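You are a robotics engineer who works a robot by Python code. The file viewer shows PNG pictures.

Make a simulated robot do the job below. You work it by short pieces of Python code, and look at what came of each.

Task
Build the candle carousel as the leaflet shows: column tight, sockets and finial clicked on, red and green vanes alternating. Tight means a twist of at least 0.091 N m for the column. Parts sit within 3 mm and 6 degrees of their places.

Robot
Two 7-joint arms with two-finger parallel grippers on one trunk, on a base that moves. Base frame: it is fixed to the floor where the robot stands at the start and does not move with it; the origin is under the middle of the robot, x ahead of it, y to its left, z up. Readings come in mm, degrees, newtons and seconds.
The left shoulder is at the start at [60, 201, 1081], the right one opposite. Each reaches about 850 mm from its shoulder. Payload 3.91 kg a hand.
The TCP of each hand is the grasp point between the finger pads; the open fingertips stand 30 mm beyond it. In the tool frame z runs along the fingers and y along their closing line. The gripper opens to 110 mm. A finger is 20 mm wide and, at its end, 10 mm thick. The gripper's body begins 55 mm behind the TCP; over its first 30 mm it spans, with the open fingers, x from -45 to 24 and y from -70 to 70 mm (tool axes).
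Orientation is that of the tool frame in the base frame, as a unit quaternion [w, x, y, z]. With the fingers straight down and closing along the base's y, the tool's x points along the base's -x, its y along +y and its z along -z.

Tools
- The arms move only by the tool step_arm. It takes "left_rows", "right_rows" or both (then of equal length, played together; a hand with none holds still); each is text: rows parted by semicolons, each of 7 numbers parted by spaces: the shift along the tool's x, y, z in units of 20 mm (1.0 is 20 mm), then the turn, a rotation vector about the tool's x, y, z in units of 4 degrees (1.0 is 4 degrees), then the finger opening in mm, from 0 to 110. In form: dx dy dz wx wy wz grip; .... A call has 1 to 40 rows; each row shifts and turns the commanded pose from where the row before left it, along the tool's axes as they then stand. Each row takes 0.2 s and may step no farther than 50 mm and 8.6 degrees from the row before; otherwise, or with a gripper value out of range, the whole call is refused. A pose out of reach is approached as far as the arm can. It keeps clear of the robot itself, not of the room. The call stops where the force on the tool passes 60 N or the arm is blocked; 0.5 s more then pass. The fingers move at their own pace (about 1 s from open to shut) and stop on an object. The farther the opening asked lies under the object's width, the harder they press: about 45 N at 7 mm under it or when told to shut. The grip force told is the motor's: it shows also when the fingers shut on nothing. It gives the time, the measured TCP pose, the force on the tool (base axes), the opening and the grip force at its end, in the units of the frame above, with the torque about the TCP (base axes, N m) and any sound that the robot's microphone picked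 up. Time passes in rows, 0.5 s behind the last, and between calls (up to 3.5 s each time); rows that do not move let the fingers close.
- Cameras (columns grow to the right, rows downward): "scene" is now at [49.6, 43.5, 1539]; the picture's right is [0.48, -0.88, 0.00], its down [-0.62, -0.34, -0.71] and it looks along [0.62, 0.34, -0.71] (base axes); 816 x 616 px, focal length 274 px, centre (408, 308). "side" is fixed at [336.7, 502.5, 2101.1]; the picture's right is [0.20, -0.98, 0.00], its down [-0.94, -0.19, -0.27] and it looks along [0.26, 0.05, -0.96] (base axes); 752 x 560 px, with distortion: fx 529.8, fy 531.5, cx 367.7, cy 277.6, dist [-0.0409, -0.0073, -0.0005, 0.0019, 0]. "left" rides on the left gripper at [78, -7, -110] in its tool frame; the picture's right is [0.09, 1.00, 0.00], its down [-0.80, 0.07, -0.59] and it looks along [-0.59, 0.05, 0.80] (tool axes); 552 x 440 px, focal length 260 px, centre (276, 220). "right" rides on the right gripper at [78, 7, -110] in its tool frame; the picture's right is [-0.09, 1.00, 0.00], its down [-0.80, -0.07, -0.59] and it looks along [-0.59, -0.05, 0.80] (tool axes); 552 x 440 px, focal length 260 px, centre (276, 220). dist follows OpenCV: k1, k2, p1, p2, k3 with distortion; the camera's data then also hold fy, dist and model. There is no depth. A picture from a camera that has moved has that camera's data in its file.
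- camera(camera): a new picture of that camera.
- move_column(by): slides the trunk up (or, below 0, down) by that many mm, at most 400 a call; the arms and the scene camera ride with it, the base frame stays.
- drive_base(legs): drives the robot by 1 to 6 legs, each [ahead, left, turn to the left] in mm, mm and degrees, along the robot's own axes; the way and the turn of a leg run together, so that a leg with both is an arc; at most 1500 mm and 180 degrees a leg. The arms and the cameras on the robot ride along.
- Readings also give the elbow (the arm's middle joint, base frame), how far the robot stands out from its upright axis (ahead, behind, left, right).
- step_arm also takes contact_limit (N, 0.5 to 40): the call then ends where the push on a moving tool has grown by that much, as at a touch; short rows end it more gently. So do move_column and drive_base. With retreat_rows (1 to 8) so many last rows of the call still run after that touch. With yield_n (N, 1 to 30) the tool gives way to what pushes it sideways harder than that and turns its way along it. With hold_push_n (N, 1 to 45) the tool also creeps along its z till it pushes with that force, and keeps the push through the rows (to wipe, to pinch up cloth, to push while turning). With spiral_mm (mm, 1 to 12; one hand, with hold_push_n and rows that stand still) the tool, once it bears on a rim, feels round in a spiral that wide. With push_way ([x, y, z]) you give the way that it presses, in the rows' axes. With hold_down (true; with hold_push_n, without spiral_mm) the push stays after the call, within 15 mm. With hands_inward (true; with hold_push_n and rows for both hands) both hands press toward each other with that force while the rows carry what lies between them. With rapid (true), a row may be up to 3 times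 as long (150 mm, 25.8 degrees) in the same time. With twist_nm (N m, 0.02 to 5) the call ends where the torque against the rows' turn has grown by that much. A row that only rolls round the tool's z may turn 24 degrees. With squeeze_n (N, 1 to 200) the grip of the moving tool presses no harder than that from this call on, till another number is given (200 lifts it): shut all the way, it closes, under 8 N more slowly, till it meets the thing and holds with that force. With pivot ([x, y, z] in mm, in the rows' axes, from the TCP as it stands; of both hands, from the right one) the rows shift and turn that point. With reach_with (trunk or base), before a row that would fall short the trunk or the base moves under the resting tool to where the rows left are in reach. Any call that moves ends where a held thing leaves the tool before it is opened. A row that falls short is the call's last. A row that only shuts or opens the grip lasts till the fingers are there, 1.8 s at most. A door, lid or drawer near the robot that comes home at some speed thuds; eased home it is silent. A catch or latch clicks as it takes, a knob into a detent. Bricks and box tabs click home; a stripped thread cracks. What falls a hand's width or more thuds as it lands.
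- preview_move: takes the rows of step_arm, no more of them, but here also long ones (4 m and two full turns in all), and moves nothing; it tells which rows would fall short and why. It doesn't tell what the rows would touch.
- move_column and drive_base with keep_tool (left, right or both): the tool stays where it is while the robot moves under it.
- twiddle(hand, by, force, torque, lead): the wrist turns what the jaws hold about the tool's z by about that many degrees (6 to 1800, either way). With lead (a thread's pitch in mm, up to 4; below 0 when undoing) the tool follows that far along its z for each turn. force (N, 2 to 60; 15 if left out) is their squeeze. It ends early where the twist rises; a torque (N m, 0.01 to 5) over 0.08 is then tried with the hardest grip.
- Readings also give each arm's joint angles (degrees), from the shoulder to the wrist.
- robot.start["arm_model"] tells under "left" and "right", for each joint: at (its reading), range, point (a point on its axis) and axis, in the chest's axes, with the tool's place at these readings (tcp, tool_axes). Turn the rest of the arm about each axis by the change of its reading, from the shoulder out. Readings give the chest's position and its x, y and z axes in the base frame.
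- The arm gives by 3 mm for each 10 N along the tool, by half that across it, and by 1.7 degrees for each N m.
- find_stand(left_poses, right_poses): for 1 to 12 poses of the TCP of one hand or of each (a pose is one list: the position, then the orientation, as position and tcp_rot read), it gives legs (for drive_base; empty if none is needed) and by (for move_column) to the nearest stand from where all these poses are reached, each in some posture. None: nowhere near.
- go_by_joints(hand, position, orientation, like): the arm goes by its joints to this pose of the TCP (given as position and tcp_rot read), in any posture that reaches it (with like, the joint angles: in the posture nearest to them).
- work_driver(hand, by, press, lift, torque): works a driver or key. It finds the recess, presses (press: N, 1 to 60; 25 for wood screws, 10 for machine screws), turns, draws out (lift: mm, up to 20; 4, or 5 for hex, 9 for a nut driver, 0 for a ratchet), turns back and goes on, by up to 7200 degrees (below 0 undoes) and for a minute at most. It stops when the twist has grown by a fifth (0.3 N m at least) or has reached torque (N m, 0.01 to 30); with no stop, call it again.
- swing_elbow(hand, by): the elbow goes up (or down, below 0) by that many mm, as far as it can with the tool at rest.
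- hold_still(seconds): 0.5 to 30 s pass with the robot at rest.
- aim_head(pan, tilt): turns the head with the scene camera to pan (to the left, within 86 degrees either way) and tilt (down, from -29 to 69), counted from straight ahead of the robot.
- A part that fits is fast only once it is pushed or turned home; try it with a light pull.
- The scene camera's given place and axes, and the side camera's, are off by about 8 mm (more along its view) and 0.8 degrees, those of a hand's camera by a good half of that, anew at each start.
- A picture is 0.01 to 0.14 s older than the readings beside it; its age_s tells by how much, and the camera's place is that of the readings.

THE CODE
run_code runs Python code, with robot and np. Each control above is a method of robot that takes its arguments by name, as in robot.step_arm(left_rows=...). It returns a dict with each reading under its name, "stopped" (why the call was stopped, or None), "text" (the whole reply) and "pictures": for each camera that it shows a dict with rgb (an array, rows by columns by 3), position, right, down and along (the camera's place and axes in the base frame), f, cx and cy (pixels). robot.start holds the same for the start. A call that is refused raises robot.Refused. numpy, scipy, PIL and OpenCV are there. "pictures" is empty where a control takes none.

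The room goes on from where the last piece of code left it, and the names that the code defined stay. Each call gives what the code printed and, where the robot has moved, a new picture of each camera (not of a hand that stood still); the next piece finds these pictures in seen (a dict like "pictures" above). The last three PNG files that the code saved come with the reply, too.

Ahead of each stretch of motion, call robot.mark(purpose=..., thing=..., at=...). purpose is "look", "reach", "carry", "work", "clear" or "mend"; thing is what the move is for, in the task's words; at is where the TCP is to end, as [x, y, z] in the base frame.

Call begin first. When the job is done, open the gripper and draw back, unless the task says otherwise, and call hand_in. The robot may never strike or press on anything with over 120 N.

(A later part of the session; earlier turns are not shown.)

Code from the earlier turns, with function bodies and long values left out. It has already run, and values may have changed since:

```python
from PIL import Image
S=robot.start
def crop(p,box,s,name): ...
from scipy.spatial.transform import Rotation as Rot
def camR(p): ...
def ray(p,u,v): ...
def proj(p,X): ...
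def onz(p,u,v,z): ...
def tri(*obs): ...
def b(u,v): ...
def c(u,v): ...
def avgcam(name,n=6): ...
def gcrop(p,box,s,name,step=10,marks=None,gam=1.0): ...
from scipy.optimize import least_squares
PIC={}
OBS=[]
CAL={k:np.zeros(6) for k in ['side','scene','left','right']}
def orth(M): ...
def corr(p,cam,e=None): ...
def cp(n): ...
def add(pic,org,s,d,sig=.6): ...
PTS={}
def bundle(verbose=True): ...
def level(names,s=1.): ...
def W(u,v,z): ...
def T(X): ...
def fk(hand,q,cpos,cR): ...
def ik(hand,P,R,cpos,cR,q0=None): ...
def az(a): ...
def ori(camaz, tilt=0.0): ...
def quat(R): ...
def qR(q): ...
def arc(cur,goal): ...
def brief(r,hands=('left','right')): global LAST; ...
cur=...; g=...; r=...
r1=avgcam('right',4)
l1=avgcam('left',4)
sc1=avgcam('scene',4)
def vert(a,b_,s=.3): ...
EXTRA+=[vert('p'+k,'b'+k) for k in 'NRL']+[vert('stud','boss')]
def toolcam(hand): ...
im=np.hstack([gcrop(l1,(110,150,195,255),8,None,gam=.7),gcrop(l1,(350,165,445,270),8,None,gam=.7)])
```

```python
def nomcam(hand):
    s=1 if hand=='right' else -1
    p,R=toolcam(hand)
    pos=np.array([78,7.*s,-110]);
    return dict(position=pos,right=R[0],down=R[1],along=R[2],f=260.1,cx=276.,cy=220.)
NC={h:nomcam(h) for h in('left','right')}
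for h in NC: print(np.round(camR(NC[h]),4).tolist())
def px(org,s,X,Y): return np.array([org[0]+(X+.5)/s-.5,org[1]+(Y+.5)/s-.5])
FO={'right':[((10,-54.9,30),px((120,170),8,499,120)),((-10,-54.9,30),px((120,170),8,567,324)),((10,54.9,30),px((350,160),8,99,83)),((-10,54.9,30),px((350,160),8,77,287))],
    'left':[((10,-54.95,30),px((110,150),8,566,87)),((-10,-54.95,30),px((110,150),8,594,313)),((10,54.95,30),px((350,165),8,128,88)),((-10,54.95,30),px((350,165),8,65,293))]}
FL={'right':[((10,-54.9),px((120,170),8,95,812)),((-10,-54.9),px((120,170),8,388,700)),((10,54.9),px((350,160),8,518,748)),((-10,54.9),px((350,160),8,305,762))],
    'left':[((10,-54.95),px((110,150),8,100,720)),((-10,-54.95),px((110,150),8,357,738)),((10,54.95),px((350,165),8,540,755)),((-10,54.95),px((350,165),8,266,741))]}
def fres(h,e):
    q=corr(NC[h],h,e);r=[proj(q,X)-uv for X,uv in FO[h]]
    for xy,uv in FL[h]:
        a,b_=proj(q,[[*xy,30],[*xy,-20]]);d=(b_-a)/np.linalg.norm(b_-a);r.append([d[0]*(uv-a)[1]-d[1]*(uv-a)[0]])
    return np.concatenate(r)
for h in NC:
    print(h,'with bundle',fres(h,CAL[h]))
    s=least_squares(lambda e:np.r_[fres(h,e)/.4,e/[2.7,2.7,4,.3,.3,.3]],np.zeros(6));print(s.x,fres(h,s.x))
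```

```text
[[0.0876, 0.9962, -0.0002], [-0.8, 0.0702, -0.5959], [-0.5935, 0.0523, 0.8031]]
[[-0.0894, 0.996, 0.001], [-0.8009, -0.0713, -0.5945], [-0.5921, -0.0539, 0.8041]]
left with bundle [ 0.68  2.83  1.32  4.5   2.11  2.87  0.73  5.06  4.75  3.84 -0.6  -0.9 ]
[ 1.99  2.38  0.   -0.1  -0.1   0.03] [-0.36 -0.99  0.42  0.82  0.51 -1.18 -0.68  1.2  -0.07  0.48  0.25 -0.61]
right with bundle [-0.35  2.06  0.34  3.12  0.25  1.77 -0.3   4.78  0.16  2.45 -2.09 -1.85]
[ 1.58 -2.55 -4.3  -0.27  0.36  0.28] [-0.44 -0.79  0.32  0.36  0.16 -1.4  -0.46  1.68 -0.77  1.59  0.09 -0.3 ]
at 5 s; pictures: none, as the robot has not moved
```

```python
rr=robot.camera(camera='right')
print([k for k in rr if k!='pictures'])
for h,p in(('left',l1),('right',r1)):
    R=qR(LAST[h+'_tcp_rot']);print(h,R.T@(p['position']-LAST[h+'_position']),Rot.from_matrix((orth(camR(p))@R).T@camR(NC[h])).as_rotvec(degrees=True))
    print(' fk',T(fk(h,LAST[h+'_joint angles'],np.array(LAST['chest position']),np.array(LAST['chest axes']).T)[0]),T(LAST[h+'_position']))
print(r1['position'],seen['right']['position'],rr['pictures']['right']['position'])
for h in NC:
    s=1 if h=='right' else -1
    al=np.array([-.5928,-.0532*s,.8036]);al/=np.linalg.norm(al);ri=np.array([-7.*s,78,0]);ri/=np.linalg.norm(ri);dn=np.cross(al,ri)
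    NC[h].update(right=ri,down=dn,along=al);print(ri,dn,al)
FG=np.array([9.,9.5,30.,0.])  # half width at tip, at z=-20, tip z, pad offset
def fres(h,e,g):
    q=corr(NC[h],h,e);r=[]
    for X,uv in FO[h]: r.append(proj(q,[np.sign(X[0])*g[0],X[1]+np.sign(X[1])*g[3],g[2]])-uv)
    for xy,uv in FL[h]:
        y=xy[1]+np.sign(xy[1])*g[3]
        a,b_=proj(q,[[np.sign(xy[0])*g[0],y,g[2]],[np.sign(xy[0])*g[1],y,-20]]);d=(b_-a)/np.linalg.norm(b_-a);r.append([d[0]*(uv-a)[1]-d[1]*(uv-a)[0]])
    return np.concatenate(r)
PE={}
from scipy.sparse import lil_matrix
def cp(n): return corr(PIC[n][1],PIC[n][0],CAL[PIC[n][0]]+PE.get(n,np.zeros(6)))
def bundle(verbose=True):
    global FG
    cams=list(CAL); cnt={}
    for o in OBS: cnt.setdefault(o[1],[]).append(o)
    names=[k for k in cnt if len(cnt[k])>=2]
    X0=[PTS[k] if k in PTS else tri(*[(cp(o[0]),o[2],o[3]) for o in cnt[k]])[0] for k in names]
    bypic={}
    for o in OBS:
        if o[1] in names: bypic.setdefault(o[0],[]).append(o)
    pics=list(bypic);n1=24;n2=n1+4;n3=n2+6*len(pics)
    OB={pn:(np.array([names.index(o[1]) for o in os_]),np.array([o[2:4] for o in os_]),np.array([o[4] for o in os_])[:,None]) for pn,os_ in bypic.items()}
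    cache={}
    def res(x,det=False):
        E={c:x[6*i:6*i+6] for i,c in enumerate(cams)};XX=x[n3:].reshape(-1,3);X=dict(zip(names,XX));g=x[n1:n2]
        r=[];D=[]
        for j,pn in enumerate(pics):
            pe=x[n2+6*j:n2+6*j+6];c=PIC[pn][0];e=E[c]+pe;ii,uv,sg=OB[pn]
            key=(e.tobytes(),XX[ii].tobytes())
            if cache.get(pn,(None,))[0]!=key: cache[pn]=(key,np.atleast_2d(proj(corr(PIC[pn][1],c,e),XX[ii]))-uv)
            d=cache[pn][1];r.append((d/sg).ravel());r.append(pe/(np.array([.5,.5,.5,.07,.07,.07])*(.05 if c=='side' else 1)))
            if det: D+=[(pn,names[i],dd) for i,dd in zip(ii,d)]
        for c in cams:
            r.append(E[c]/([5,5,8,.5,.5,.5] if c in('side','scene') else [2.7,2.7,4,.3,.3,.3]))
        for h in NC:
            key=(E[h].tobytes(),g.tobytes())
            if cache.get(h,(None,))[0]!=key: cache[h]=(key,fres(h,E[h],g)/.4)
            r.append(cache[h][1])
        r.append((g-[9.5,10,30,0])/[2,2,1,.5])
        for f in EXTRA: r.append(np.atleast_1d(f(X,E)))
        return D if det else np.concatenate(r)
    x0=np.r_[np.concatenate([CAL[c] for c in cams]),FG,np.concatenate([PE.get(p,np.zeros(6)) for p in pics]),np.ravel(X0)]
    s=least_squares(res,x0,loss='soft_l1',f_scale=2.,x_scale='jac',max_nfev=25)
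    for i,c in enumerate(cams): CAL[c]=s.x[6*i:6*i+6]
    FG=s.x[n1:n2];PE.update(zip(pics,s.x[n2:n3].reshape(-1,6)));PTS.update(zip(names,s.x[n3:].reshape(-1,3)))
    C=np.sqrt(np.diag(np.linalg.pinv(s.jac.T@s.jac)))
    global PSD;PSD=dict(zip(names,C[n3:].reshape(-1,3)))
    if verbose:
        for i,c in enumerate(cams): print(c,CAL[c],'+-',C[6*i:6*i+6])
        D=res(s.x,True);print('rms',np.sqrt(np.mean([d[2]**2 for d in D])),'FG',FG,[np.abs(fres(h,CAL[h],FG)).max().round(1) for h in NC])
        print([(d[0],d[1],d[2].round(1).tolist()) for d in D if np.abs(d[2]).max()>1.3])
def show(*ks):
    for k in (ks or PTS): print(k,T(PTS[k]).round(1),end='; ')
    print()
OBS[:]=[o for o in OBS if o[:2]!=('l0','hubtop')]
import time;t0=time.time();bundle();print(time.time()-t0);show();print(PSD['stud'],PSD['csh'])
```

```text
['stopped', 'text', 'taken']
left [  77.12   -6.57 -109.04] [0.01 0.1  0.04]
 fk [ 421.37  624.88 1177.65] [ 422.92  624.6  1177.6 ]
right [  78.14    4.45 -111.81] [-0.12  0.01 -0.15]
 fk [ 573.22  327.14 1162.08] [ 574.3   328.43 1161.2 ]
[ 340.3  479.5 1273.2] [ 340.3  479.5 1273.2] [ 340.3  479.5 1273.2]
[0.09 1.   0.  ] [-0.8   0.07 -0.6 ] [-0.59  0.05  0.8 ]
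[-0.09  1.    0.  ] [-0.8  -0.07 -0.6 ] [-0.59 -0.05  0.8 ]
side [ 0.99 -3.2  -3.08  0.3   0.59 -0.28] +- [4.32 4.65 3.27 0.22 0.21 0.17]
scene [-2.22 -2.77  2.01  0.09 -0.39  0.92] +- [3.54 3.36 2.55 0.23 0.25 0.18]
left [ 1.71  2.46  0.49 -0.05 -0.05  0.08] +- [0.35 0.7  1.4  0.15 0.13 0.09]
right [ 1.93 -1.99 -3.9   0.05  0.18  0.19] +- [0.34 0.7  1.44 0.15 0.11 0.08]
rms 0.24180750229720388 FG [ 9.22  9.51 30.3  -0.03] [np.float64(0.4), np.float64(0.8)]
[]
3.2977535724639893
d1 [748.3 116.2 907.4]; d2 [748.3  53.8 907.5]; d3 [748.1  -8.1 907.7]; d4 [747.7 -70.3 907.6]; ctip [646.8  -4.4 905.4]; csh [644.5 -31.2 906.5]; cend [ 633.2 -182.1  908.4]; sA [ 769.1 -119.6  928.2]; sB [ 770.6 -157.   928.3]; sC [ 734.7 -163.   928.3]; sD [ 604.7 -210.7  927.9]; v1 [886.2 125.3 917.7]; v2 [885.4   9.6 917.1]; v3 [ 885.1 -105.5  917. ]; v4 [823.6 125.8 917.3]; v5 [823.5   9.9 917.1]; v6 [ 823.2 -105.2  917.1]; hubtop [593.2 122.6 931.3]; clip2 [565.8   1.9 900.1]; clip1 [566.3  92.7 901.6]; tFL [533.3 159.5 901.3]; tFR [ 532.4 -236.3  901.2]; tBL [929.9 157.8 901.3]; tBR [ 927.9 -237.9  901.4]; fin [ 555.6 -125.2  940.2]; c1 [682.  116.  968.2]; c2 [682.5  64.2 968.4]; c3 [682.   12.  968.3]; c4 [681.2 -40.8 968.4]; pN [692.2 293.8 922.5]; pR [766.6 258.2 922.6]; pL [727.9 368.1 922.5]; stud [747.1 312.9 919.2]; bN [692.2 293.8 909.3]; bR [766.6 258.2 909.3]; bL [727.9 368.1 909.3]; bF [802.2 332.6 909.3]; boss [747.1 312.9 908.8]; 
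[1.93 1.08 2.64] [2.25 1.43 3.69]
at 5 s; pictures: none, as the robot has not moved
```

```python
from scipy.spatial.transform import Slerp
from scipy.interpolate import PchipInterpolator
from scipy.ndimage import gaussian_filter1d
def pose_of(p,hand):
    R=orth(camR(p)).T@camR(NC[hand]);return np.array(p['position'])-R@NC[hand]['position'],R
CUR={};GR={'left':110,'right':110};LOG=[]
def snap(hand,name=None,n=1):
    ps=[robot.camera(camera=hand)['pictures'][hand] for i in range(n)]
    p=dict(ps[-1])
    if n>1: p['rgb']=np.mean([q['rgb'].astype(float) for q in ps],0).round().astype(np.uint8)
    if name: PIC[name]=(hand,p)
    if hand in NC: CUR[hand]=pose_of(p,hand)
    return p
def dense(start,wps,blend=25.):
    # polyline of poses with rounded corners, sampled evenly in 'effort'
    Ps=[start[0]]+[np.array(w[0],float) for w in wps];Rs=[start[1]]+[w[1] for w in wps]
    L=[max(np.linalg.norm(Ps[i+1]-Ps[i]),5.6*np.degrees(Rot.from_matrix(Rs[i].T@Rs[i+1]).magnitude()),1e-3) for i in range(len(wps))]
    s=np.r_[0,np.cumsum(L)];n=max(int(s[-1]*2),20);t=np.linspace(0,s[-1],n)
    P=np.array([np.interp(t,s,np.array(Ps)[:,k]) for k in range(3)]).T
    Q=Slerp(s,Rot.from_matrix(Rs))(np.clip(t,0,s[-1])).as_quat()
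    for i in range(1,n):
        if Q[i]@Q[i-1]<0: Q[i]*=-1
    if len(wps)>1 and blend>0:
        sg=min(blend,min(L[0],L[-1])/2.5)/(t[1]-t[0]);m=min(int(4*sg)+1,n-1)
        def sm(A):
            B=np.vstack([2*A[0]-A[m:0:-1],A,2*A[-1]-A[-2:-m-2:-1]]);return gaussian_filter1d(B,max(sg,1e-3),axis=0)[m:-m]
        P=sm(P);Q=sm(Q)
    return t,P,Q
def nrows(Ltot,vmax,acc):
    return max(1,int(np.ceil(Ltot/vmax+vmax/acc if Ltot>vmax*vmax/acc else 2*np.sqrt(Ltot/acc)))-1)
def sample(D,n,vmax,acc):
    t,P,Q=D;k=np.arange(n)
    w=np.minimum(np.minimum(k+.7,n-k-.3)*acc,vmax);s=np.r_[0,np.cumsum(w)];s=s/s[-1]*t[-1]
    p=np.array([np.interp(s,t,P[:,k]) for k in range(3)]).T;q=np.array([np.interp(s,t,Q[:,k]) for k in range(4)]).T
    return p,Rot.from_quat(q).as_matrix()
def torows(p,R,g):
    out=[]
    for i in range(len(p)-1):
        d=R[i].T@(p[i+1]-p[i])/20;w=Rot.from_matrix(R[i].T@R[i+1]).as_rotvec(degrees=True)/4
        gi=g(i,len(p)-1) if callable(g) else g
        out.append(' '.join('%.4f'%x for x in (*d,*w))+' %.1f'%gi)
    return out
def plan(right=None,left=None,rg=None,lg=None,vmax=42,acc=16,blend=25,still=0):
    Ds={h:dense(CUR[h],w,blend) for h,w in(('right',right),('left',left)) if w}
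    n=max(nrows(D[0][-1],vmax,acc) for D in Ds.values())
    while True:
        sm={h:sample(D,n,vmax,acc) for h,D in Ds.items()}
        ok=all(np.linalg.norm(np.diff(p,axis=0),axis=1).max()<=min(49,vmax*1.1) and np.degrees(max(Rot.from_matrix(R[i].T@R[i+1]).magnitude() for i in range(n)))<8.5 for p,R in sm.values())
        if ok: break
        n+=1
    kw={}
    for h,(p,R) in sm.items():
        g={'right':rg,'left':lg}[h];g=GR[h] if g is None else g
        rows=torows(p,R,g);rows+=['0 0 0 0 0 0 '+rows[-1].split()[-1]]*still;kw[h+'_rows']='; '.join(rows)
    return kw,sm
def after(r,hands):
    global LAST;LAST=r
    for h in hands:
        if h in r['pictures']: CUR[h]=pose_of(r['pictures'][h],h)
        else: snap(h)
        LOG.append((h,CUR[h][0].copy(),np.array(r[h+'_position'])))
    ex={k:v for k,v in r.items() if k not in S and k!='pictures'}
    print('t',r['time'],'STOP '+str(r['stopped']) if r['stopped'] else '',ex or '')
    for h in hands:
        P,R=CUR[h]
        print(' ',h,T(P).round(1),'rd',T(np.array(r[h+'_position'])-P).round(1),'F',T(r[h+'_contact_force']).round(1),'M',T(r[h+'_wrist_torque']).round(2),'grip',r[h+'_grip_width'],r[h+'_gripper_force'],'q',np.round(r[h+'_joint angles']).astype(int).tolist(),'elb',T(r[h+'_elbow']).round())
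def go(right=None,left=None,rg=None,lg=None,vmax=42,acc=16,blend=25,still=0,dry=False,**k):
    kw,sm=plan(right,left,rg,lg,vmax,acc,blend,still)
    if dry:
        print(len(list(kw.values())[0].split(';')),'rows;',robot.preview_move(**kw)['text']);return sm
    r=robot.step_arm(**kw,**k)
    for h in sm: GR[h]=float(kw[h+'_rows'].split()[-1])
    after(r,list(sm))
    for h,w in(('right',right),('left',left)):
        if w: print('   err',T(CUR[h][0]-w[-1][0]).round(1),T(Rot.from_matrix(CUR[h][1]@w[-1][1].T).as_rotvec(degrees=True)).round(2))
    return r
def grip(hand,g,n=1,**k):
    r=robot.step_arm(**{hand+'_rows':'; '.join(['0 0 0 0 0 0 %.1f'%g]*n)},**k);GR[hand]=g;after(r,[hand]);return r
snap('left');snap('right')
print([T(CUR[h][0]) for h in CUR])
print('leaflet top',T(tri((cp('sd0'),257,319),(cp('sc1'),255.5,281))[0]))
cd=PTS['csh']-PTS['cend'];cd[2]=0;cd/=np.linalg.norm(cd);caz=np.degrees(np.arctan2(*T(cd)[[1,0]]));print(caz)
Gc=PTS['cend']+68*cd
pre=Gc.copy();pre[2]=1000
go(right=[(W(600,20,1090),ori(caz+165)),(pre,ori(caz+180))],rg=44,dry=True);
```

```text
[array([ 423.62,  625.05, 1176.56]), array([ 574.64,  326.22, 1162.92])]
leaflet top [ 731.32  484.63 1154.14]
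85.7235165632773
14 rows; every row is in reach
at 5 s; pictures: scene, side
```

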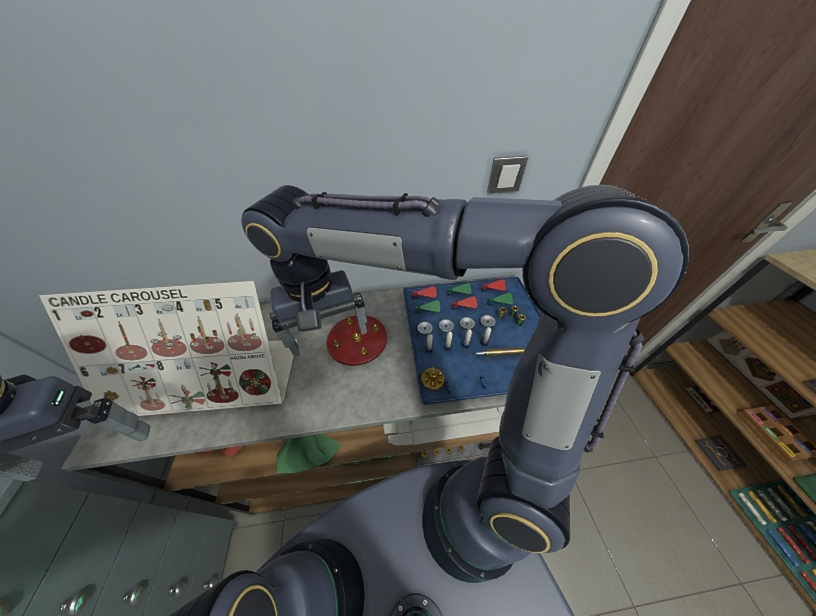

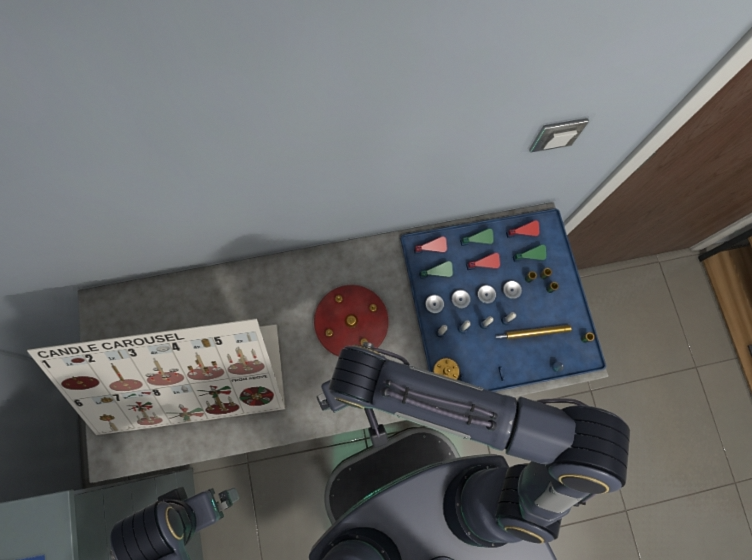

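```python
robot.mark(purpose='reach',thing='column',at=[float(Gc[0]),float(Gc[1]),930.])
r=go(right=[(W(610,-10,1075),ori(caz+163)),(pre,ori(caz+180))],rg=46,blend=40)
print(r['pictures'].keys())
r2=snap('right','r2',3)
gcrop(r2,(120,40,440,275),4,'a.png',step=20,gam=.8,marks=proj(cp('r2'),[PTS[k] for k in PTS]));
```

```text
t 9.1  {"right joints allow a turn about the tool's z of": [340.0, -70.0]}
  right [ 637.1 -115.2  999.3] rd [-0.1  0.9 -0.6] F [ 0.2  0.  -0.2] M [0.01 0.01 0.01] grip 46.7 0.0 q [8, 8, -30, 109, -15, 52, -100] elb [ 398.  -50. 1392.]
   err [-1.2 -0.9 -0.7] [-0.35  0.01 -0.2 ]
dict_keys([])
at 9 s; pictures: scene, right, side, a.png
```

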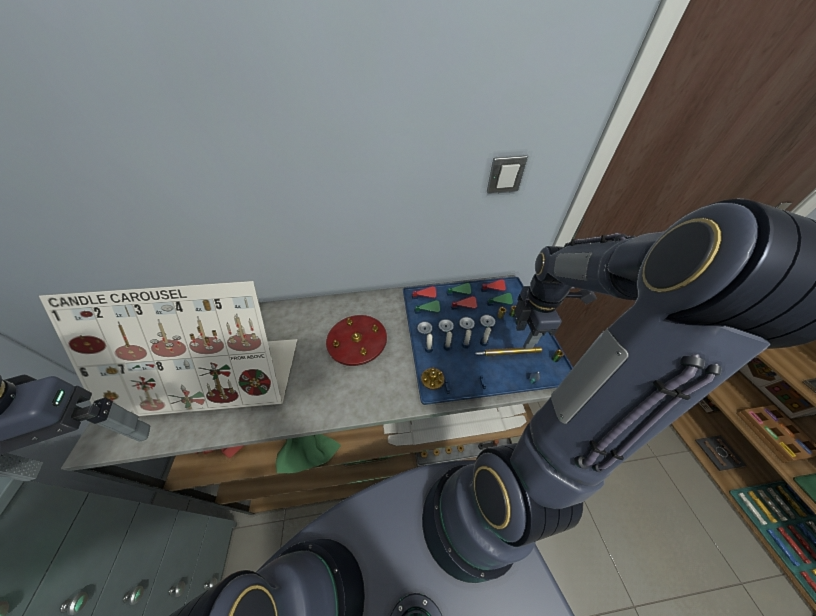

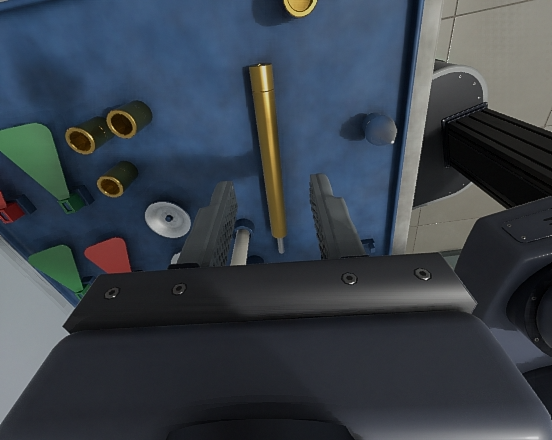

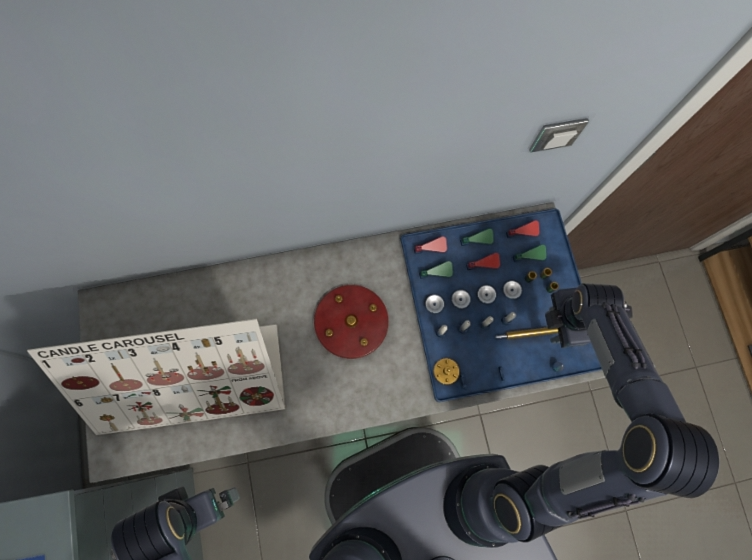

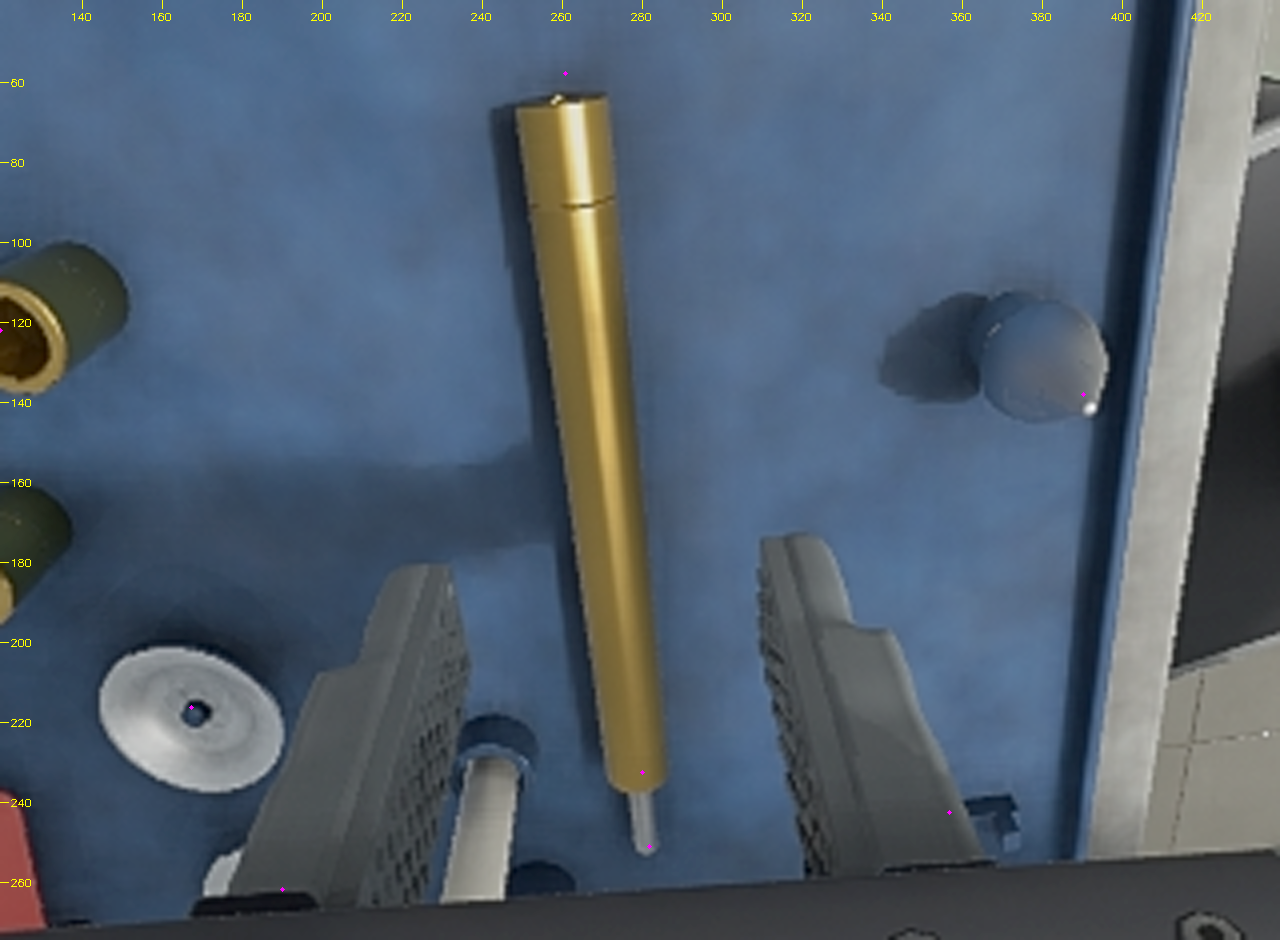

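```python
gcrop(r2,(0,90,200,300),6,'a.png',gam=.75)
gcrop(r2,(235,0,335,110),7,'b.png',gam=.8);
```

```text
at 9 s; pictures: a.png, b.png
```

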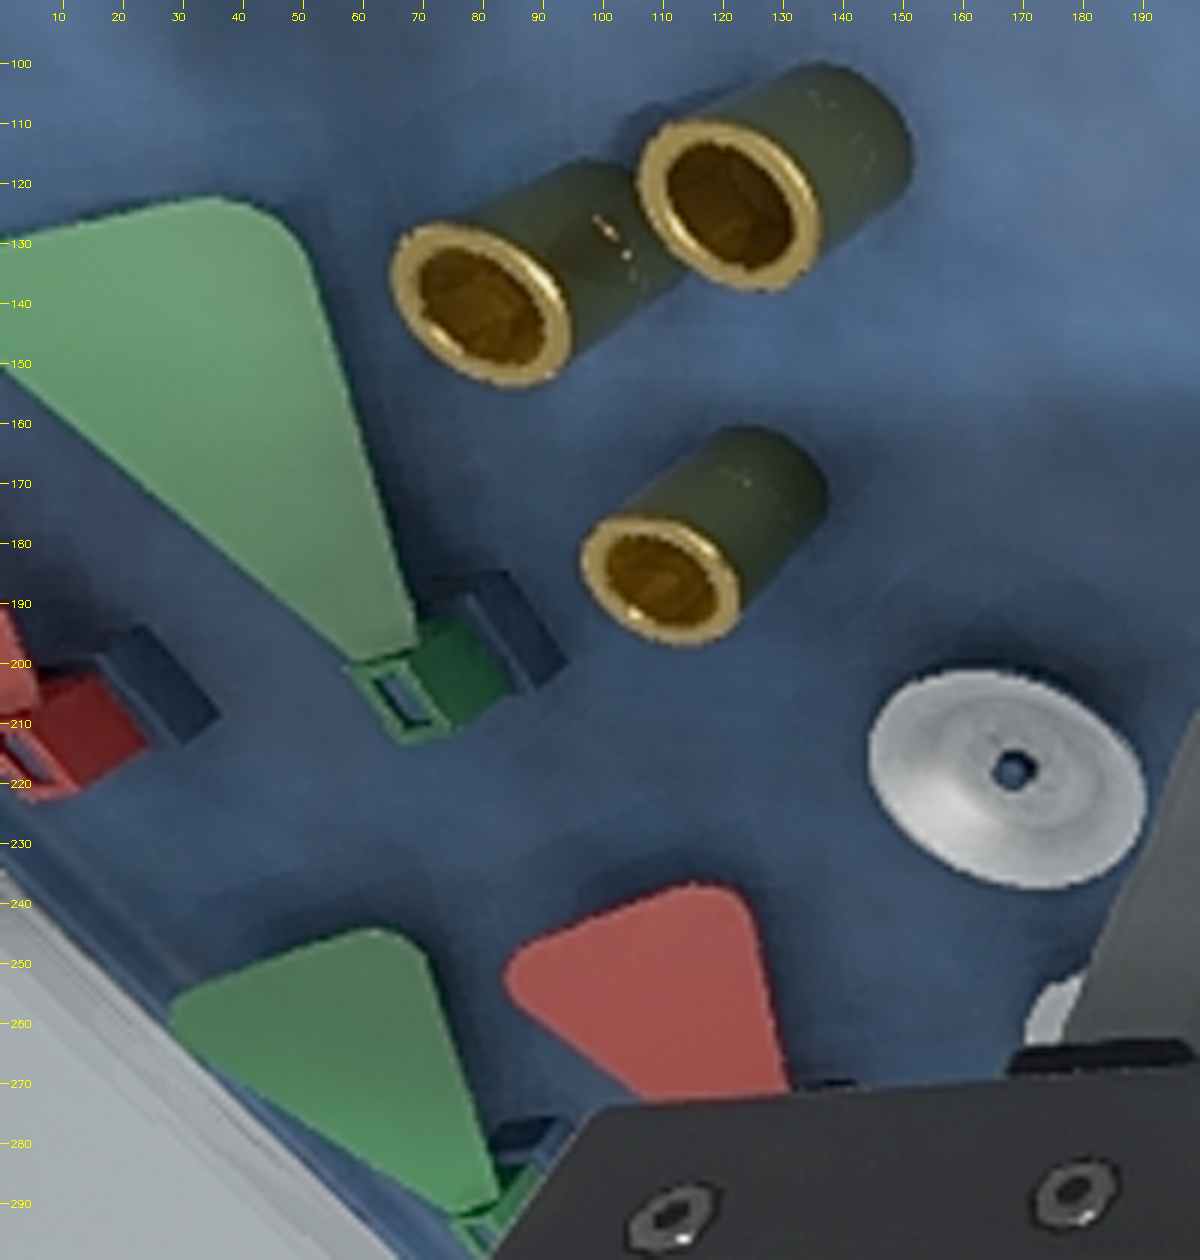

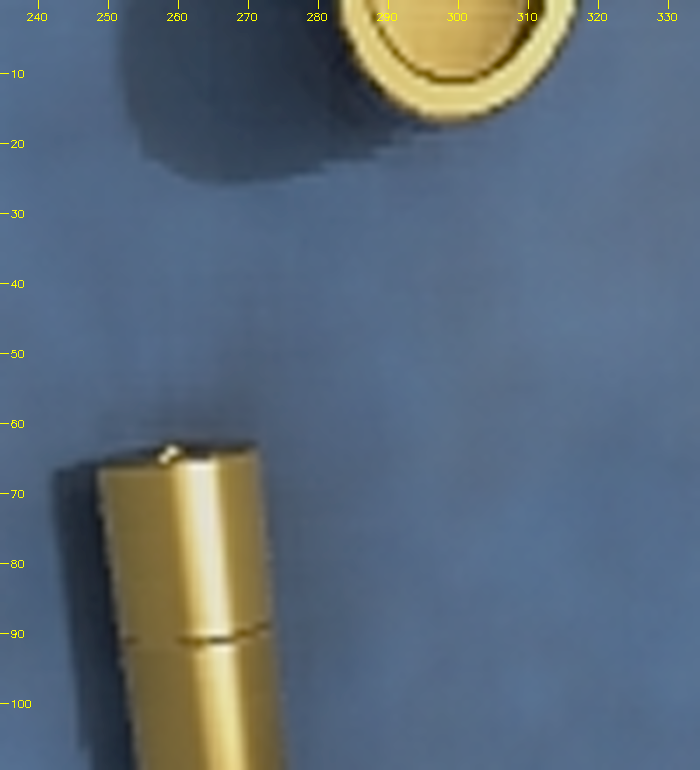

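```python
add('r2',(0,90),6,dict(sA=(661,581),sB=(482,304),sC=(730,205),d4=(1013,769),v6=(399,700),v3=(25,761)),.5)
add('r2',(120,40),4,dict(fin=(1091,409),ctip=(647,851),csh=(637,775)),.8)
add('r2',(235,0),7,dict(cend=(178,455)),.5)
OBS[:]=[o if not(o[1] in('cend','csh') and o[0]!='r2') else (*o[:4],1.3) for o in OBS]
EXTRA.append(level(['cend','csh','ctip'],.3))
FO['right']+=[((10,-23.35,30),px((120,40),4,447,565)),((-10,-23.35,30),px((120,40),4,470,657)),((10,23.35,30),px((120,40),4,762,538))]
bundle();show();print(PSD['cend'],PSD['stud'],PE['r2'])
q=cp('r2');zc=PTS['cend'][2]
e=[T(onz(q,*px((120,40),4,*xy),zc)) for xy in[(517,110),(609,100),(607,765),(666,760)]];print(e,np.linalg.norm(e[0]-e[1]),np.linalg.norm(e[2]-e[3]))
```

```text
side [ 1.23 -2.74 -3.89  0.31  0.57 -0.32] +- [4.33 4.54 2.93 0.21 0.21 0.15]
scene [-1.57 -2.06  0.35  0.23 -0.47  0.97] +- [3.48 3.32 2.4  0.23 0.24 0.17]
left [ 1.72  2.48 -1.74 -0.14 -0.05  0.06] +- [0.35 0.7  1.03 0.14 0.12 0.09]
right [ 1.76 -2.07 -6.24 -0.08  0.26  0.17] +- [0.28 0.67 1.06 0.12 0.1  0.07]
rms 0.28431091241042616 FG [ 9.25  9.64 30.5   0.81] [np.float64(0.6), np.float64(1.6)]
[('sd0', 'cend', [-1.6, -0.2]), ('sd0', 'fin', [1.4, -0.5])]
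d1 [747.4 116.8 910.4]; d2 [747.4  54.5 910.5]; d3 [747.3  -7.4 910.5]; d4 [746.8 -69.6 910.1]; ctip [646.5  -4.  907.8]; csh [645.2 -30.8 907.8]; cend [ 634.3 -179.3  907.9]; sA [ 768.3 -118.9  929.5]; sB [ 769.4 -156.8  929.2]; sC [ 734.2 -162.6  929.4]; sD [ 604.8 -210.2  929.3]; v1 [884.5 126.  921.6]; v2 [883.8  10.8 921. ]; v3 [ 884.2 -103.6  921.5]; v4 [822.  126.4 921.2]; v5 [822.   11.1 921. ]; v6 [ 822.6 -103.9  921.4]; hubtop [592.4 123.2 934.2]; clip2 [565.1   2.6 902.7]; clip1 [565.5  93.2 904.3]; tFL [532.6 159.9 904. ]; tFR [ 531.9 -235.4  903.9]; tBL [928.8 158.5 904. ]; tBR [ 927.  -236.7  904.1]; fin [ 554.3 -124.3  943.7]; c1 [681.  116.6 971.2]; c2 [681.5  64.9 971.3]; c3 [681.2  12.8 971.2]; c4 [680.3 -40.  971.3]; pN [691.2 294.  925.5]; pR [765.6 258.5 925.6]; pL [726.8 368.2 925.6]; stud [746.1 313.1 922.3]; bN [691.2 294.  912.4]; bR [765.6 258.5 912.4]; bL [726.8 368.2 912.4]; bF [801.2 332.8 912.4]; boss [746.1 313.1 911.9]; 
[0.63 0.67 1.53] [1.57 0.92 2.32] [ 0.04 -0.11  0.05  0.01  0.03  0.  ]
[array([ 642.12, -179.08,  907.88]), array([ 626.33, -177.91,  907.88]), array([652.28, -35.29, 907.88]), array([637.35, -34.35, 907.88])] 15.831108436493912 14.961328327461372
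at 9 s; pictures: none, as the robot has not moved
```

```python
a,b_=W(634.2,-179,0),W(644.8,-34.8,0);cd=(b_-a)/np.linalg.norm(b_-a);caz=np.degrees(np.arctan2(*T(cd)[[1,0]]));print(caz)
Gc=a+66*cd;Gc[2]=932
r=go(right=[(Gc,ori(caz+180))],vmax=20,acc=8,still=1)
r3=snap('right','r3',3)
gcrop(r3,(0,0,552,300),2.6,'a.png',step=20,gam=.8,marks=proj(cp('r3'),[PTS[k] for k in PTS]));
```

```text
85.79580534952805
t 10.6  {"right joints allow a turn about the tool's z of": [340.0, -80.0]}
  right [ 638.2 -113.9  932.7] rd [-0.2  2.1  0. ] F [ 0.1 -0.5  0.4] M [-0.01  0.    0.01] grip 46.7 0.0 q [14, 17, -29, 112, -10, 40, -105] elb [ 446.  -52. 1376.]
   err [-0.8 -0.7  0.7] [0.22 0.14 0.33]
at 11 s; pictures: scene, right, side, a.png
```

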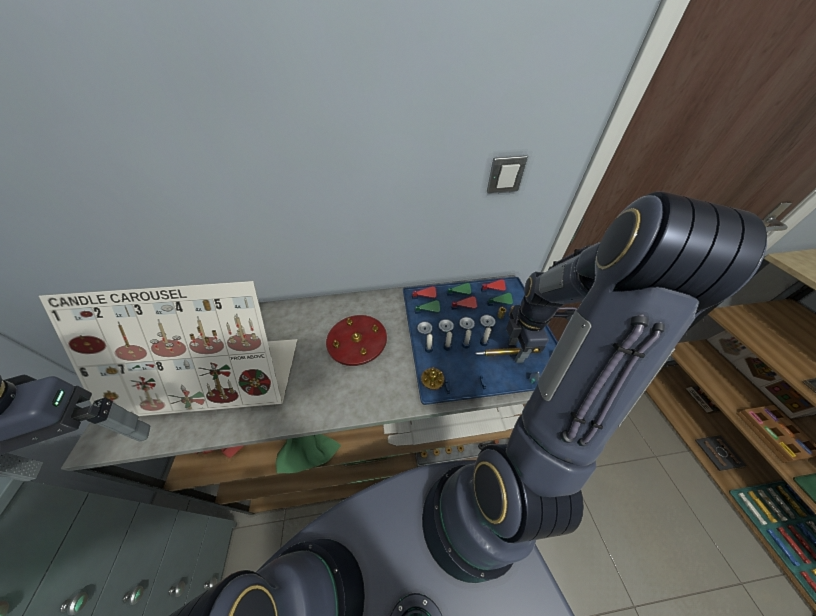

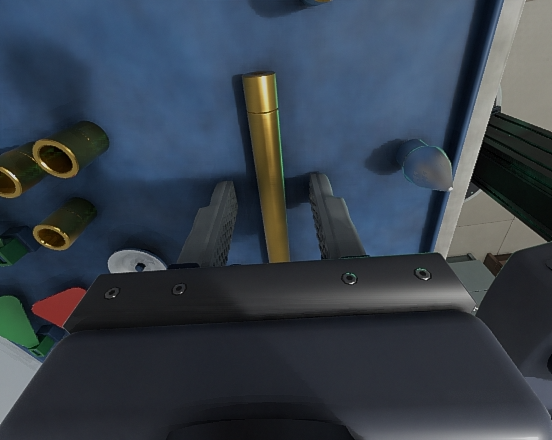

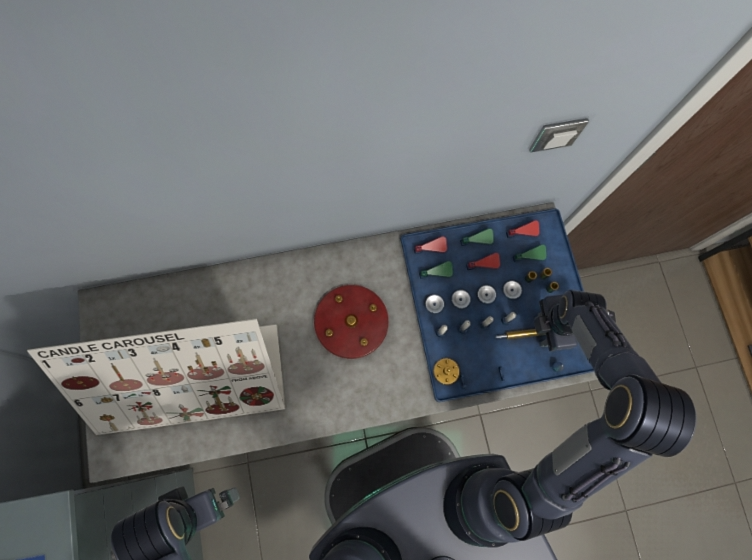

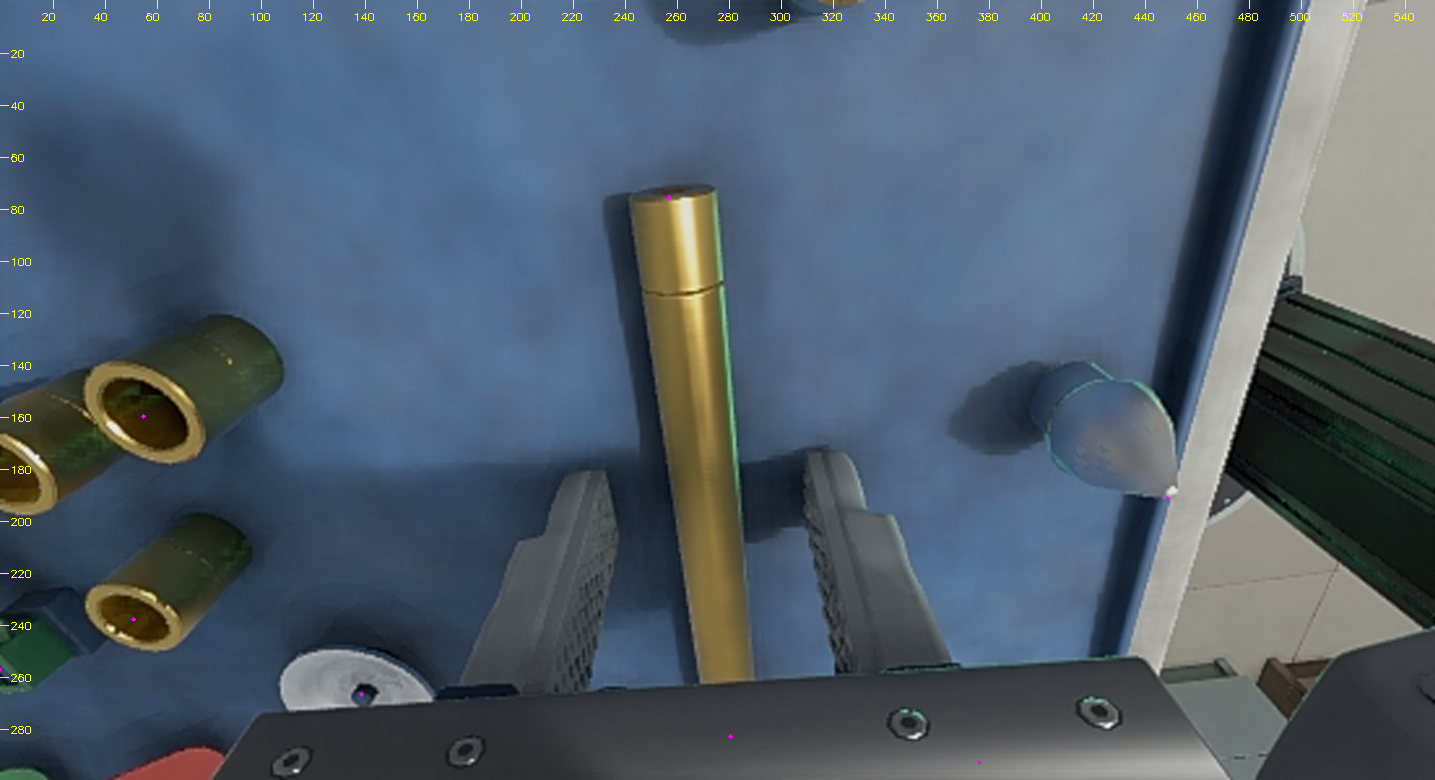

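```python
add('r3',(0,0),2.6,dict(sA=(134,617),sC=(145,412),d4=(365,694),cend=(674,193),fin=(1171,491)),.6)
bundle();show('cend','csh','sA','sC','d4','fin','stud','tFL');print(PSD['cend'],PE['r3'],PE['r2'])
def edges(p,row,x0,x1,ch=lambda im:im[...,0].astype(float)-im[...,2]):
    s=ch(p['rgb'][row-1:row+2,x0:x1]).mean(0);g=np.diff(s);out=[]
    for sg in(1,-1):
        i=np.argmax(sg*g);w=np.clip(sg*g[i-2:i+3],0,None);out.append(x0+.5+(w@np.arange(i-2,i+3))/w.sum())
    return out
for n,rows in(('r2',(75,120,160,220)),('r3',(90,130,180,240))):
    q=cp(n)
    for row in rows:
        a_,b2=edges(PIC[n][1],row,238,298);da=ray(q,a_,row)[1];db=ray(q,b2,row)[1]
        na=np.cross(cd,da);nb=np.cross(cd,db);ang=np.arccos(na@nb/np.linalg.norm(na)/np.linalg.norm(nb))
        print(n,row,round(a_,2),round(b2,2),'ang',ang,'camz',q['position'][2])
```

```text
side [ 1.22 -2.73 -3.9   0.3   0.59 -0.29] +- [4.33 4.53 2.91 0.21 0.2  0.15]
scene [-1.6  -1.96  0.14  0.22 -0.46  0.98] +- [3.47 3.32 2.39 0.23 0.24 0.17]
left [ 1.77  2.54 -1.7  -0.11 -0.06  0.07] +- [0.35 0.7  1.02 0.14 0.12 0.09]
right [ 1.8  -1.95 -6.21 -0.03  0.24  0.19] +- [0.28 0.67 1.06 0.12 0.09 0.07]
rms 0.2851178021091596 FG [ 9.26  9.63 30.51  0.8 ] [np.float64(0.6), np.float64(1.6)]
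[('sd0', 'cend', [-1.6, -0.2]), ('sd0', 'fin', [1.4, -0.5])]
cend [ 633.8 -179.5  907.7]; csh [644.8 -31.  907.7]; sA [ 767.9 -119.2  929.6]; sC [ 733.8 -162.9  929.5]; d4 [746.2 -69.7 910.2]; fin [ 553.9 -124.6  943. ]; stud [745.9 312.9 922.1]; tFL [532.3 159.8 904.1]; 
[0.48 0.54 1.48] [-0.35  0.29  0.18 -0.01 -0.01  0.01] [ 0.29 -0.3  -0.05  0.02  0.05  0.  ]
r2 75 265.5 262.48 ang 0.01015215293172002 camz 1113.5306983568644
r2 120 256.32 276.14 ang 0.07304943124815065 camz 1113.5306983568644
r2 160 261.61 279.5 ang 0.0722750447694663 camz 1113.5306983568644
r2 220 270.26 285.3 ang 0.07110299627393693 camz 1113.5306983568644
r3 90 266.17 262.42 ang 0.012987070789649465 camz 1046.248988333569
r3 130 250.33 278.31 ang 0.10568988188144751 camz 1046.248988333569
r3 180 257.58 281.58 ang 0.10232950130471072 camz 1046.248988333569
r3 240 266.28 287.46 ang 0.10689619341755255 camz 1046.248988333569
at 11 s; pictures: none, as the robot has not moved
```

```python
r=robot.step_arm(right_rows='; '.join(['0 0 0.05 0 0 0 46']*8),contact_limit=2.5);after(r,['right']);print(r['text'][:300])
```

```text
t 12.2 STOP stopped in row 6 (right hand): the force on the tool changed by as much as was asked; the commanded pose now lies on the row's line, as far along as the tool got {"right joints allow a turn about the tool's z of": [340.0, -80.0], 'stopped in row 6 (right hand)': "the force on the tool changed by as much as was asked; the commanded pose now lies on the row's line, as far along as the tool got"}
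  right [ 638.6 -113.2  930.2] rd [-0.3  0.7 -1.3] F [ 0.7 -0.4 -0.8] M [ 0.    0.   -0.01] grip 46.7 0.0 q [14, 18, -29, 112, -10, 40, -105] elb [ 451.  -48. 1374.]
time: 12.2
left_position: [151.6, 738.6, 1176.8]
left_tcp_rot: [-0.001, -0.321, 0.947, 0.0]
left_contact_force: [0.4, 0.5, -0.1]
left_wrist_torque: [0.0, 0.0, -0.01]
left_grip_width: 109.9
left_gripper_force: 0.1
left_joint angles: [4.0, -11.1, 1.3, 102.2, -19.8, 88.1, -2.1]
left_elbow: [-89.1, 539.
at 12 s; pictures: scene, side
```

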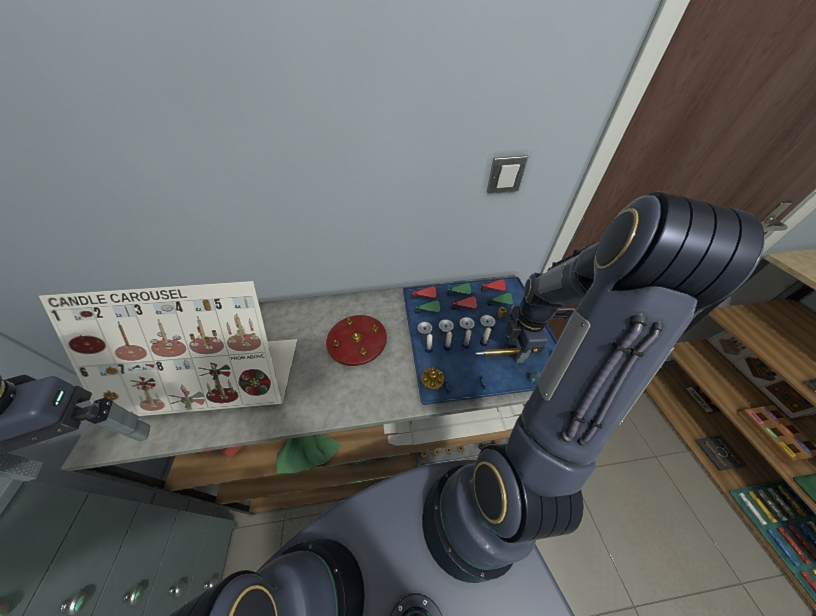

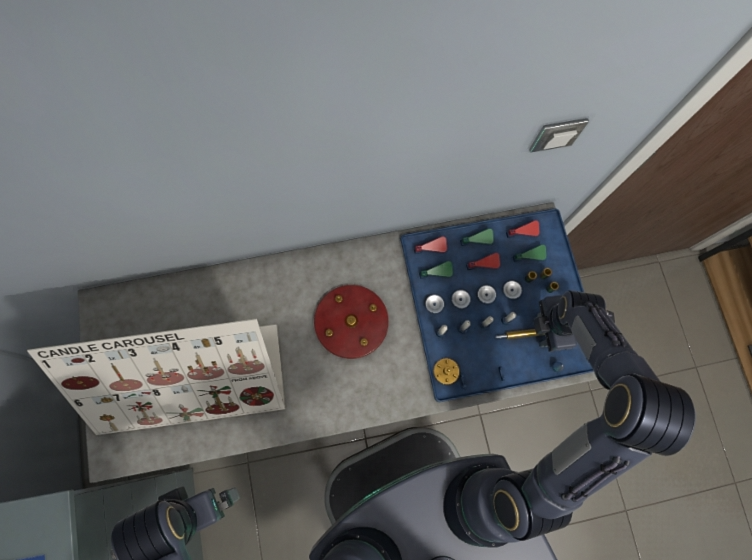

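```python
r=robot.step_arm(right_rows='0 0 -0.04 0 0 0 0; 0 0 0 0 0 0 0');GR['right']=0;after(r,['right'])
ST=PTS['stud'].copy()
HL=np.array([ST[0],ST[1],1105.]);RL=ori(290)
RH=ori(200,90);HR=np.array([ST[0],ST[1],1028.])-22*RH[:,2]
HRpre=HR+45*az(290)
P0r=CUR['right'][0]
wr=[(P0r+[0,0,70],ori(caz+176,4)),(W(632,-40,1070),ori(240,22)),(W(660,130,1075),ori(212,60)),(HRpre,RH)]
wl=[(W(540,420,1190),ori(235)),(W(690,335,1150),ori(275)),(HL,RL)]
sm=go(right=wr,left=wl,lg=44,blend=35,dry=True)
for i in range(0,len(sm['right'][0]),2):
    p,R=sm['right'][0][i],sm['right'][1][i];print(T(p).round(),'bot',T(p+R@[66,0,22]).round(),'tip',T(p+R@[-110,0,22]).round(),'cam',T(p+R@[85,7,-112]).round(),'L',T(sm['left'][0][i]).round())
```

```text
t 13.4  {"right joints allow a turn about the tool's z of": [340.0, -80.0]}
  right [ 638.6 -112.9  931.6] rd [-0.7  0.7 -2.2] F [-0.3 -0.7  0.6] M [0.   0.03 0.  ] grip 14.6 44.8 q [14, 17, -29, 112, -10, 39, -105] elb [ 447.  -49. 1374.]
18 rows; right hand would fall short: row 17, 18 (row 17: joint 1, 2 at its end (1 is at the shoulder); short by 16.0 mm and 3.0 degrees; another posture of the arm reaches the last pose; with reach_with the robot looks for a place from which the rows are in reach)
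[ 639. -113.  932.] bot [ 634. -179.  909.] tip [646.  -3. 910.] cam [ 626. -198. 1043.] L [ 424.  625. 1177.]
[ 639. -112.  969.] bot [ 631. -177.  945.] tip [651.  -2. 952.] cam [ 621. -200. 1078.] L [ 439.  598. 1178.]
[ 636.  -88. 1025.] bot [ 620. -147.  991.] tip [ 667.   20. 1022.] cam [ 601. -185. 1120.] L [ 473.  538. 1182.]
[ 633.  -48. 1060.] bot [ 609.  -97. 1017.] tip [ 684.   50. 1077.] cam [ 573. -150. 1136.] L [ 507.  478. 1186.]
[ 639.    2. 1071.] bot [ 613.  -35. 1018.] tip [ 701.   87. 1110.] cam [ 554.  -97. 1122.] L [ 543.  426. 1187.]
[ 648.   57. 1073.] bot [ 626.   33. 1011.] tip [ 714.  125. 1133.] cam [ 543.  -34. 1095.] L [ 587.  393. 1177.]
[ 658.  112. 1074.] bot [ 643.  101. 1007.] tip [ 722.  159. 1153.] cam [ 539.   37. 1066.] L [ 633.  367. 1165.]
[ 686.  172. 1060.] bot [684. 170. 991.] tip [ 737.  201. 1155.] cam [ 564.  114. 1020.] L [ 679.  342. 1150.]
[ 723.  235. 1038.] bot [737. 240. 970.] tip [ 754.  249. 1145.] cam [609. 194. 966.] L [ 725.  321. 1122.]
[ 741.  263. 1028.] bot [761. 271. 962.] tip [ 761.  271. 1138.] cam [633. 231. 943.] L [ 746.  313. 1105.]
at 13 s; pictures: scene, right, side
```

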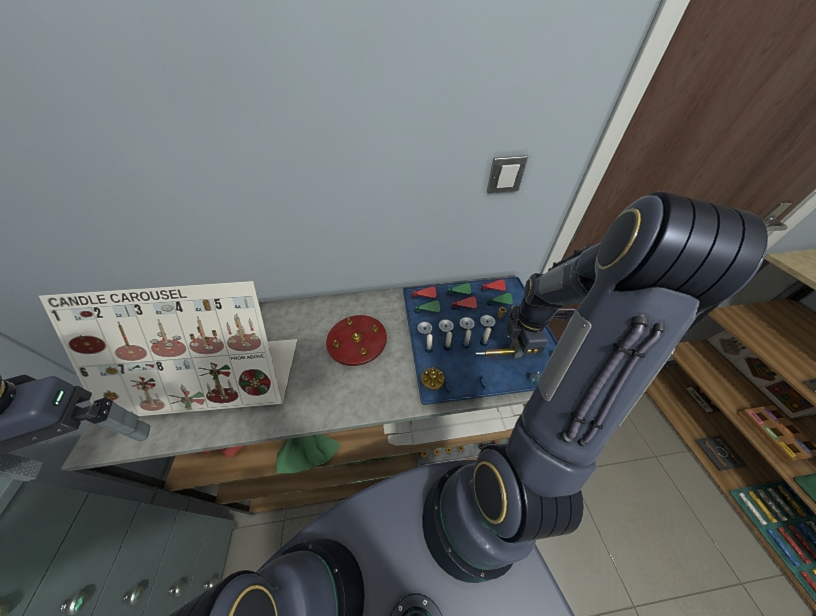

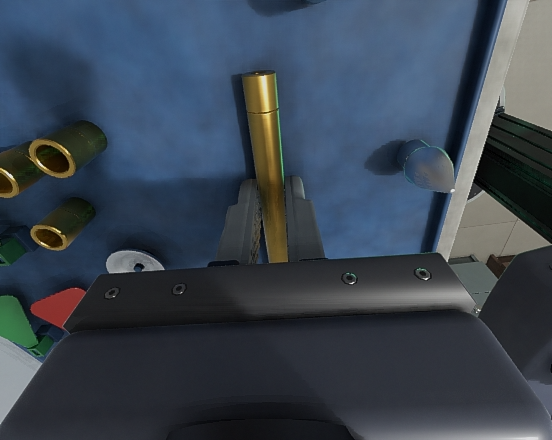

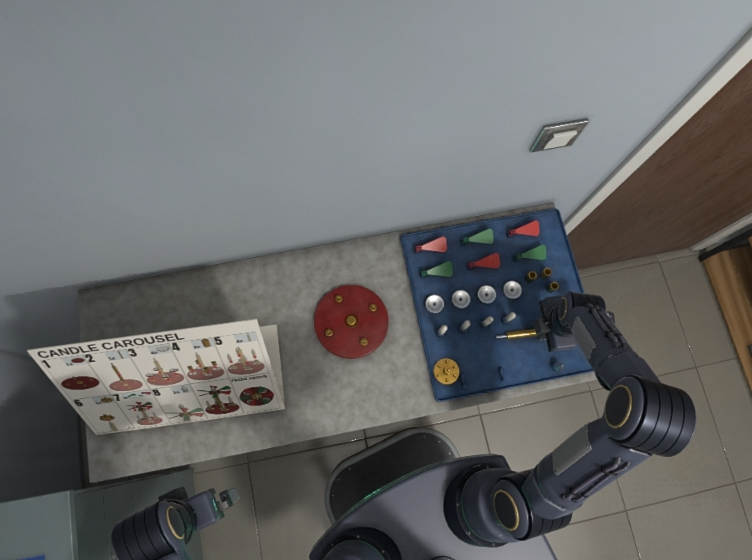

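```python
cpos=np.array(LAST['chest position']);cR=np.array(LAST['chest axes']).T
for a_ in (200,215,230,245,260):
    RH=ori(a_,90);HR=np.array([ST[0],ST[1],1028.])-22*RH[:,2];HRpre=HR+45*az(a_+90)
    wr=[(P0r+[0,0,70],ori(caz+177,4)),(W(640,-30,1070),ori((a_+2*266)/3,22)),(W(680,130,1075),ori(a_+6,60)),(HRpre,RH),(HR,RH)]
    print(a_);sm=go(right=wr,blend=35,dry=True)
    q=np.array(LAST['right_joint angles'])
    for p,R in zip(*sm['right']): q,e=ik('right',p,R,cpos,cR,q)
    print(q.round(),e,T(fk('right',q,cpos,cR)[2][3]).round())
```

```text
200
20 rows; every row is in reach
[-47.  55. -29. 128.  22. -78.   1.] 0.0001728303851337364 [ 471.  219. 1333.]
215
18 rows; every row is in reach
[ -34.   49.  -36.  129.  161.   80. -169.] 25.242528496867614 [ 507.  165. 1339.]
230
17 rows; every row is in reach
[ -28.   49.  -35.  126.  148.   82. -169.] 0.0003337551380069573 [ 527.  144. 1331.]
245
17 rows; every row is in reach
[  -4.   43.  -15.  117.  120.   72. -169.] 0.0018041660914817155 [ 559.   45. 1320.]
260
17 rows; every row is in reach
[  13.   44.    1.  106.   93.   66. -157.] 0.00018252546118088645 [ 575.  -16. 1291.]
at 13 s; pictures: scene, side
```

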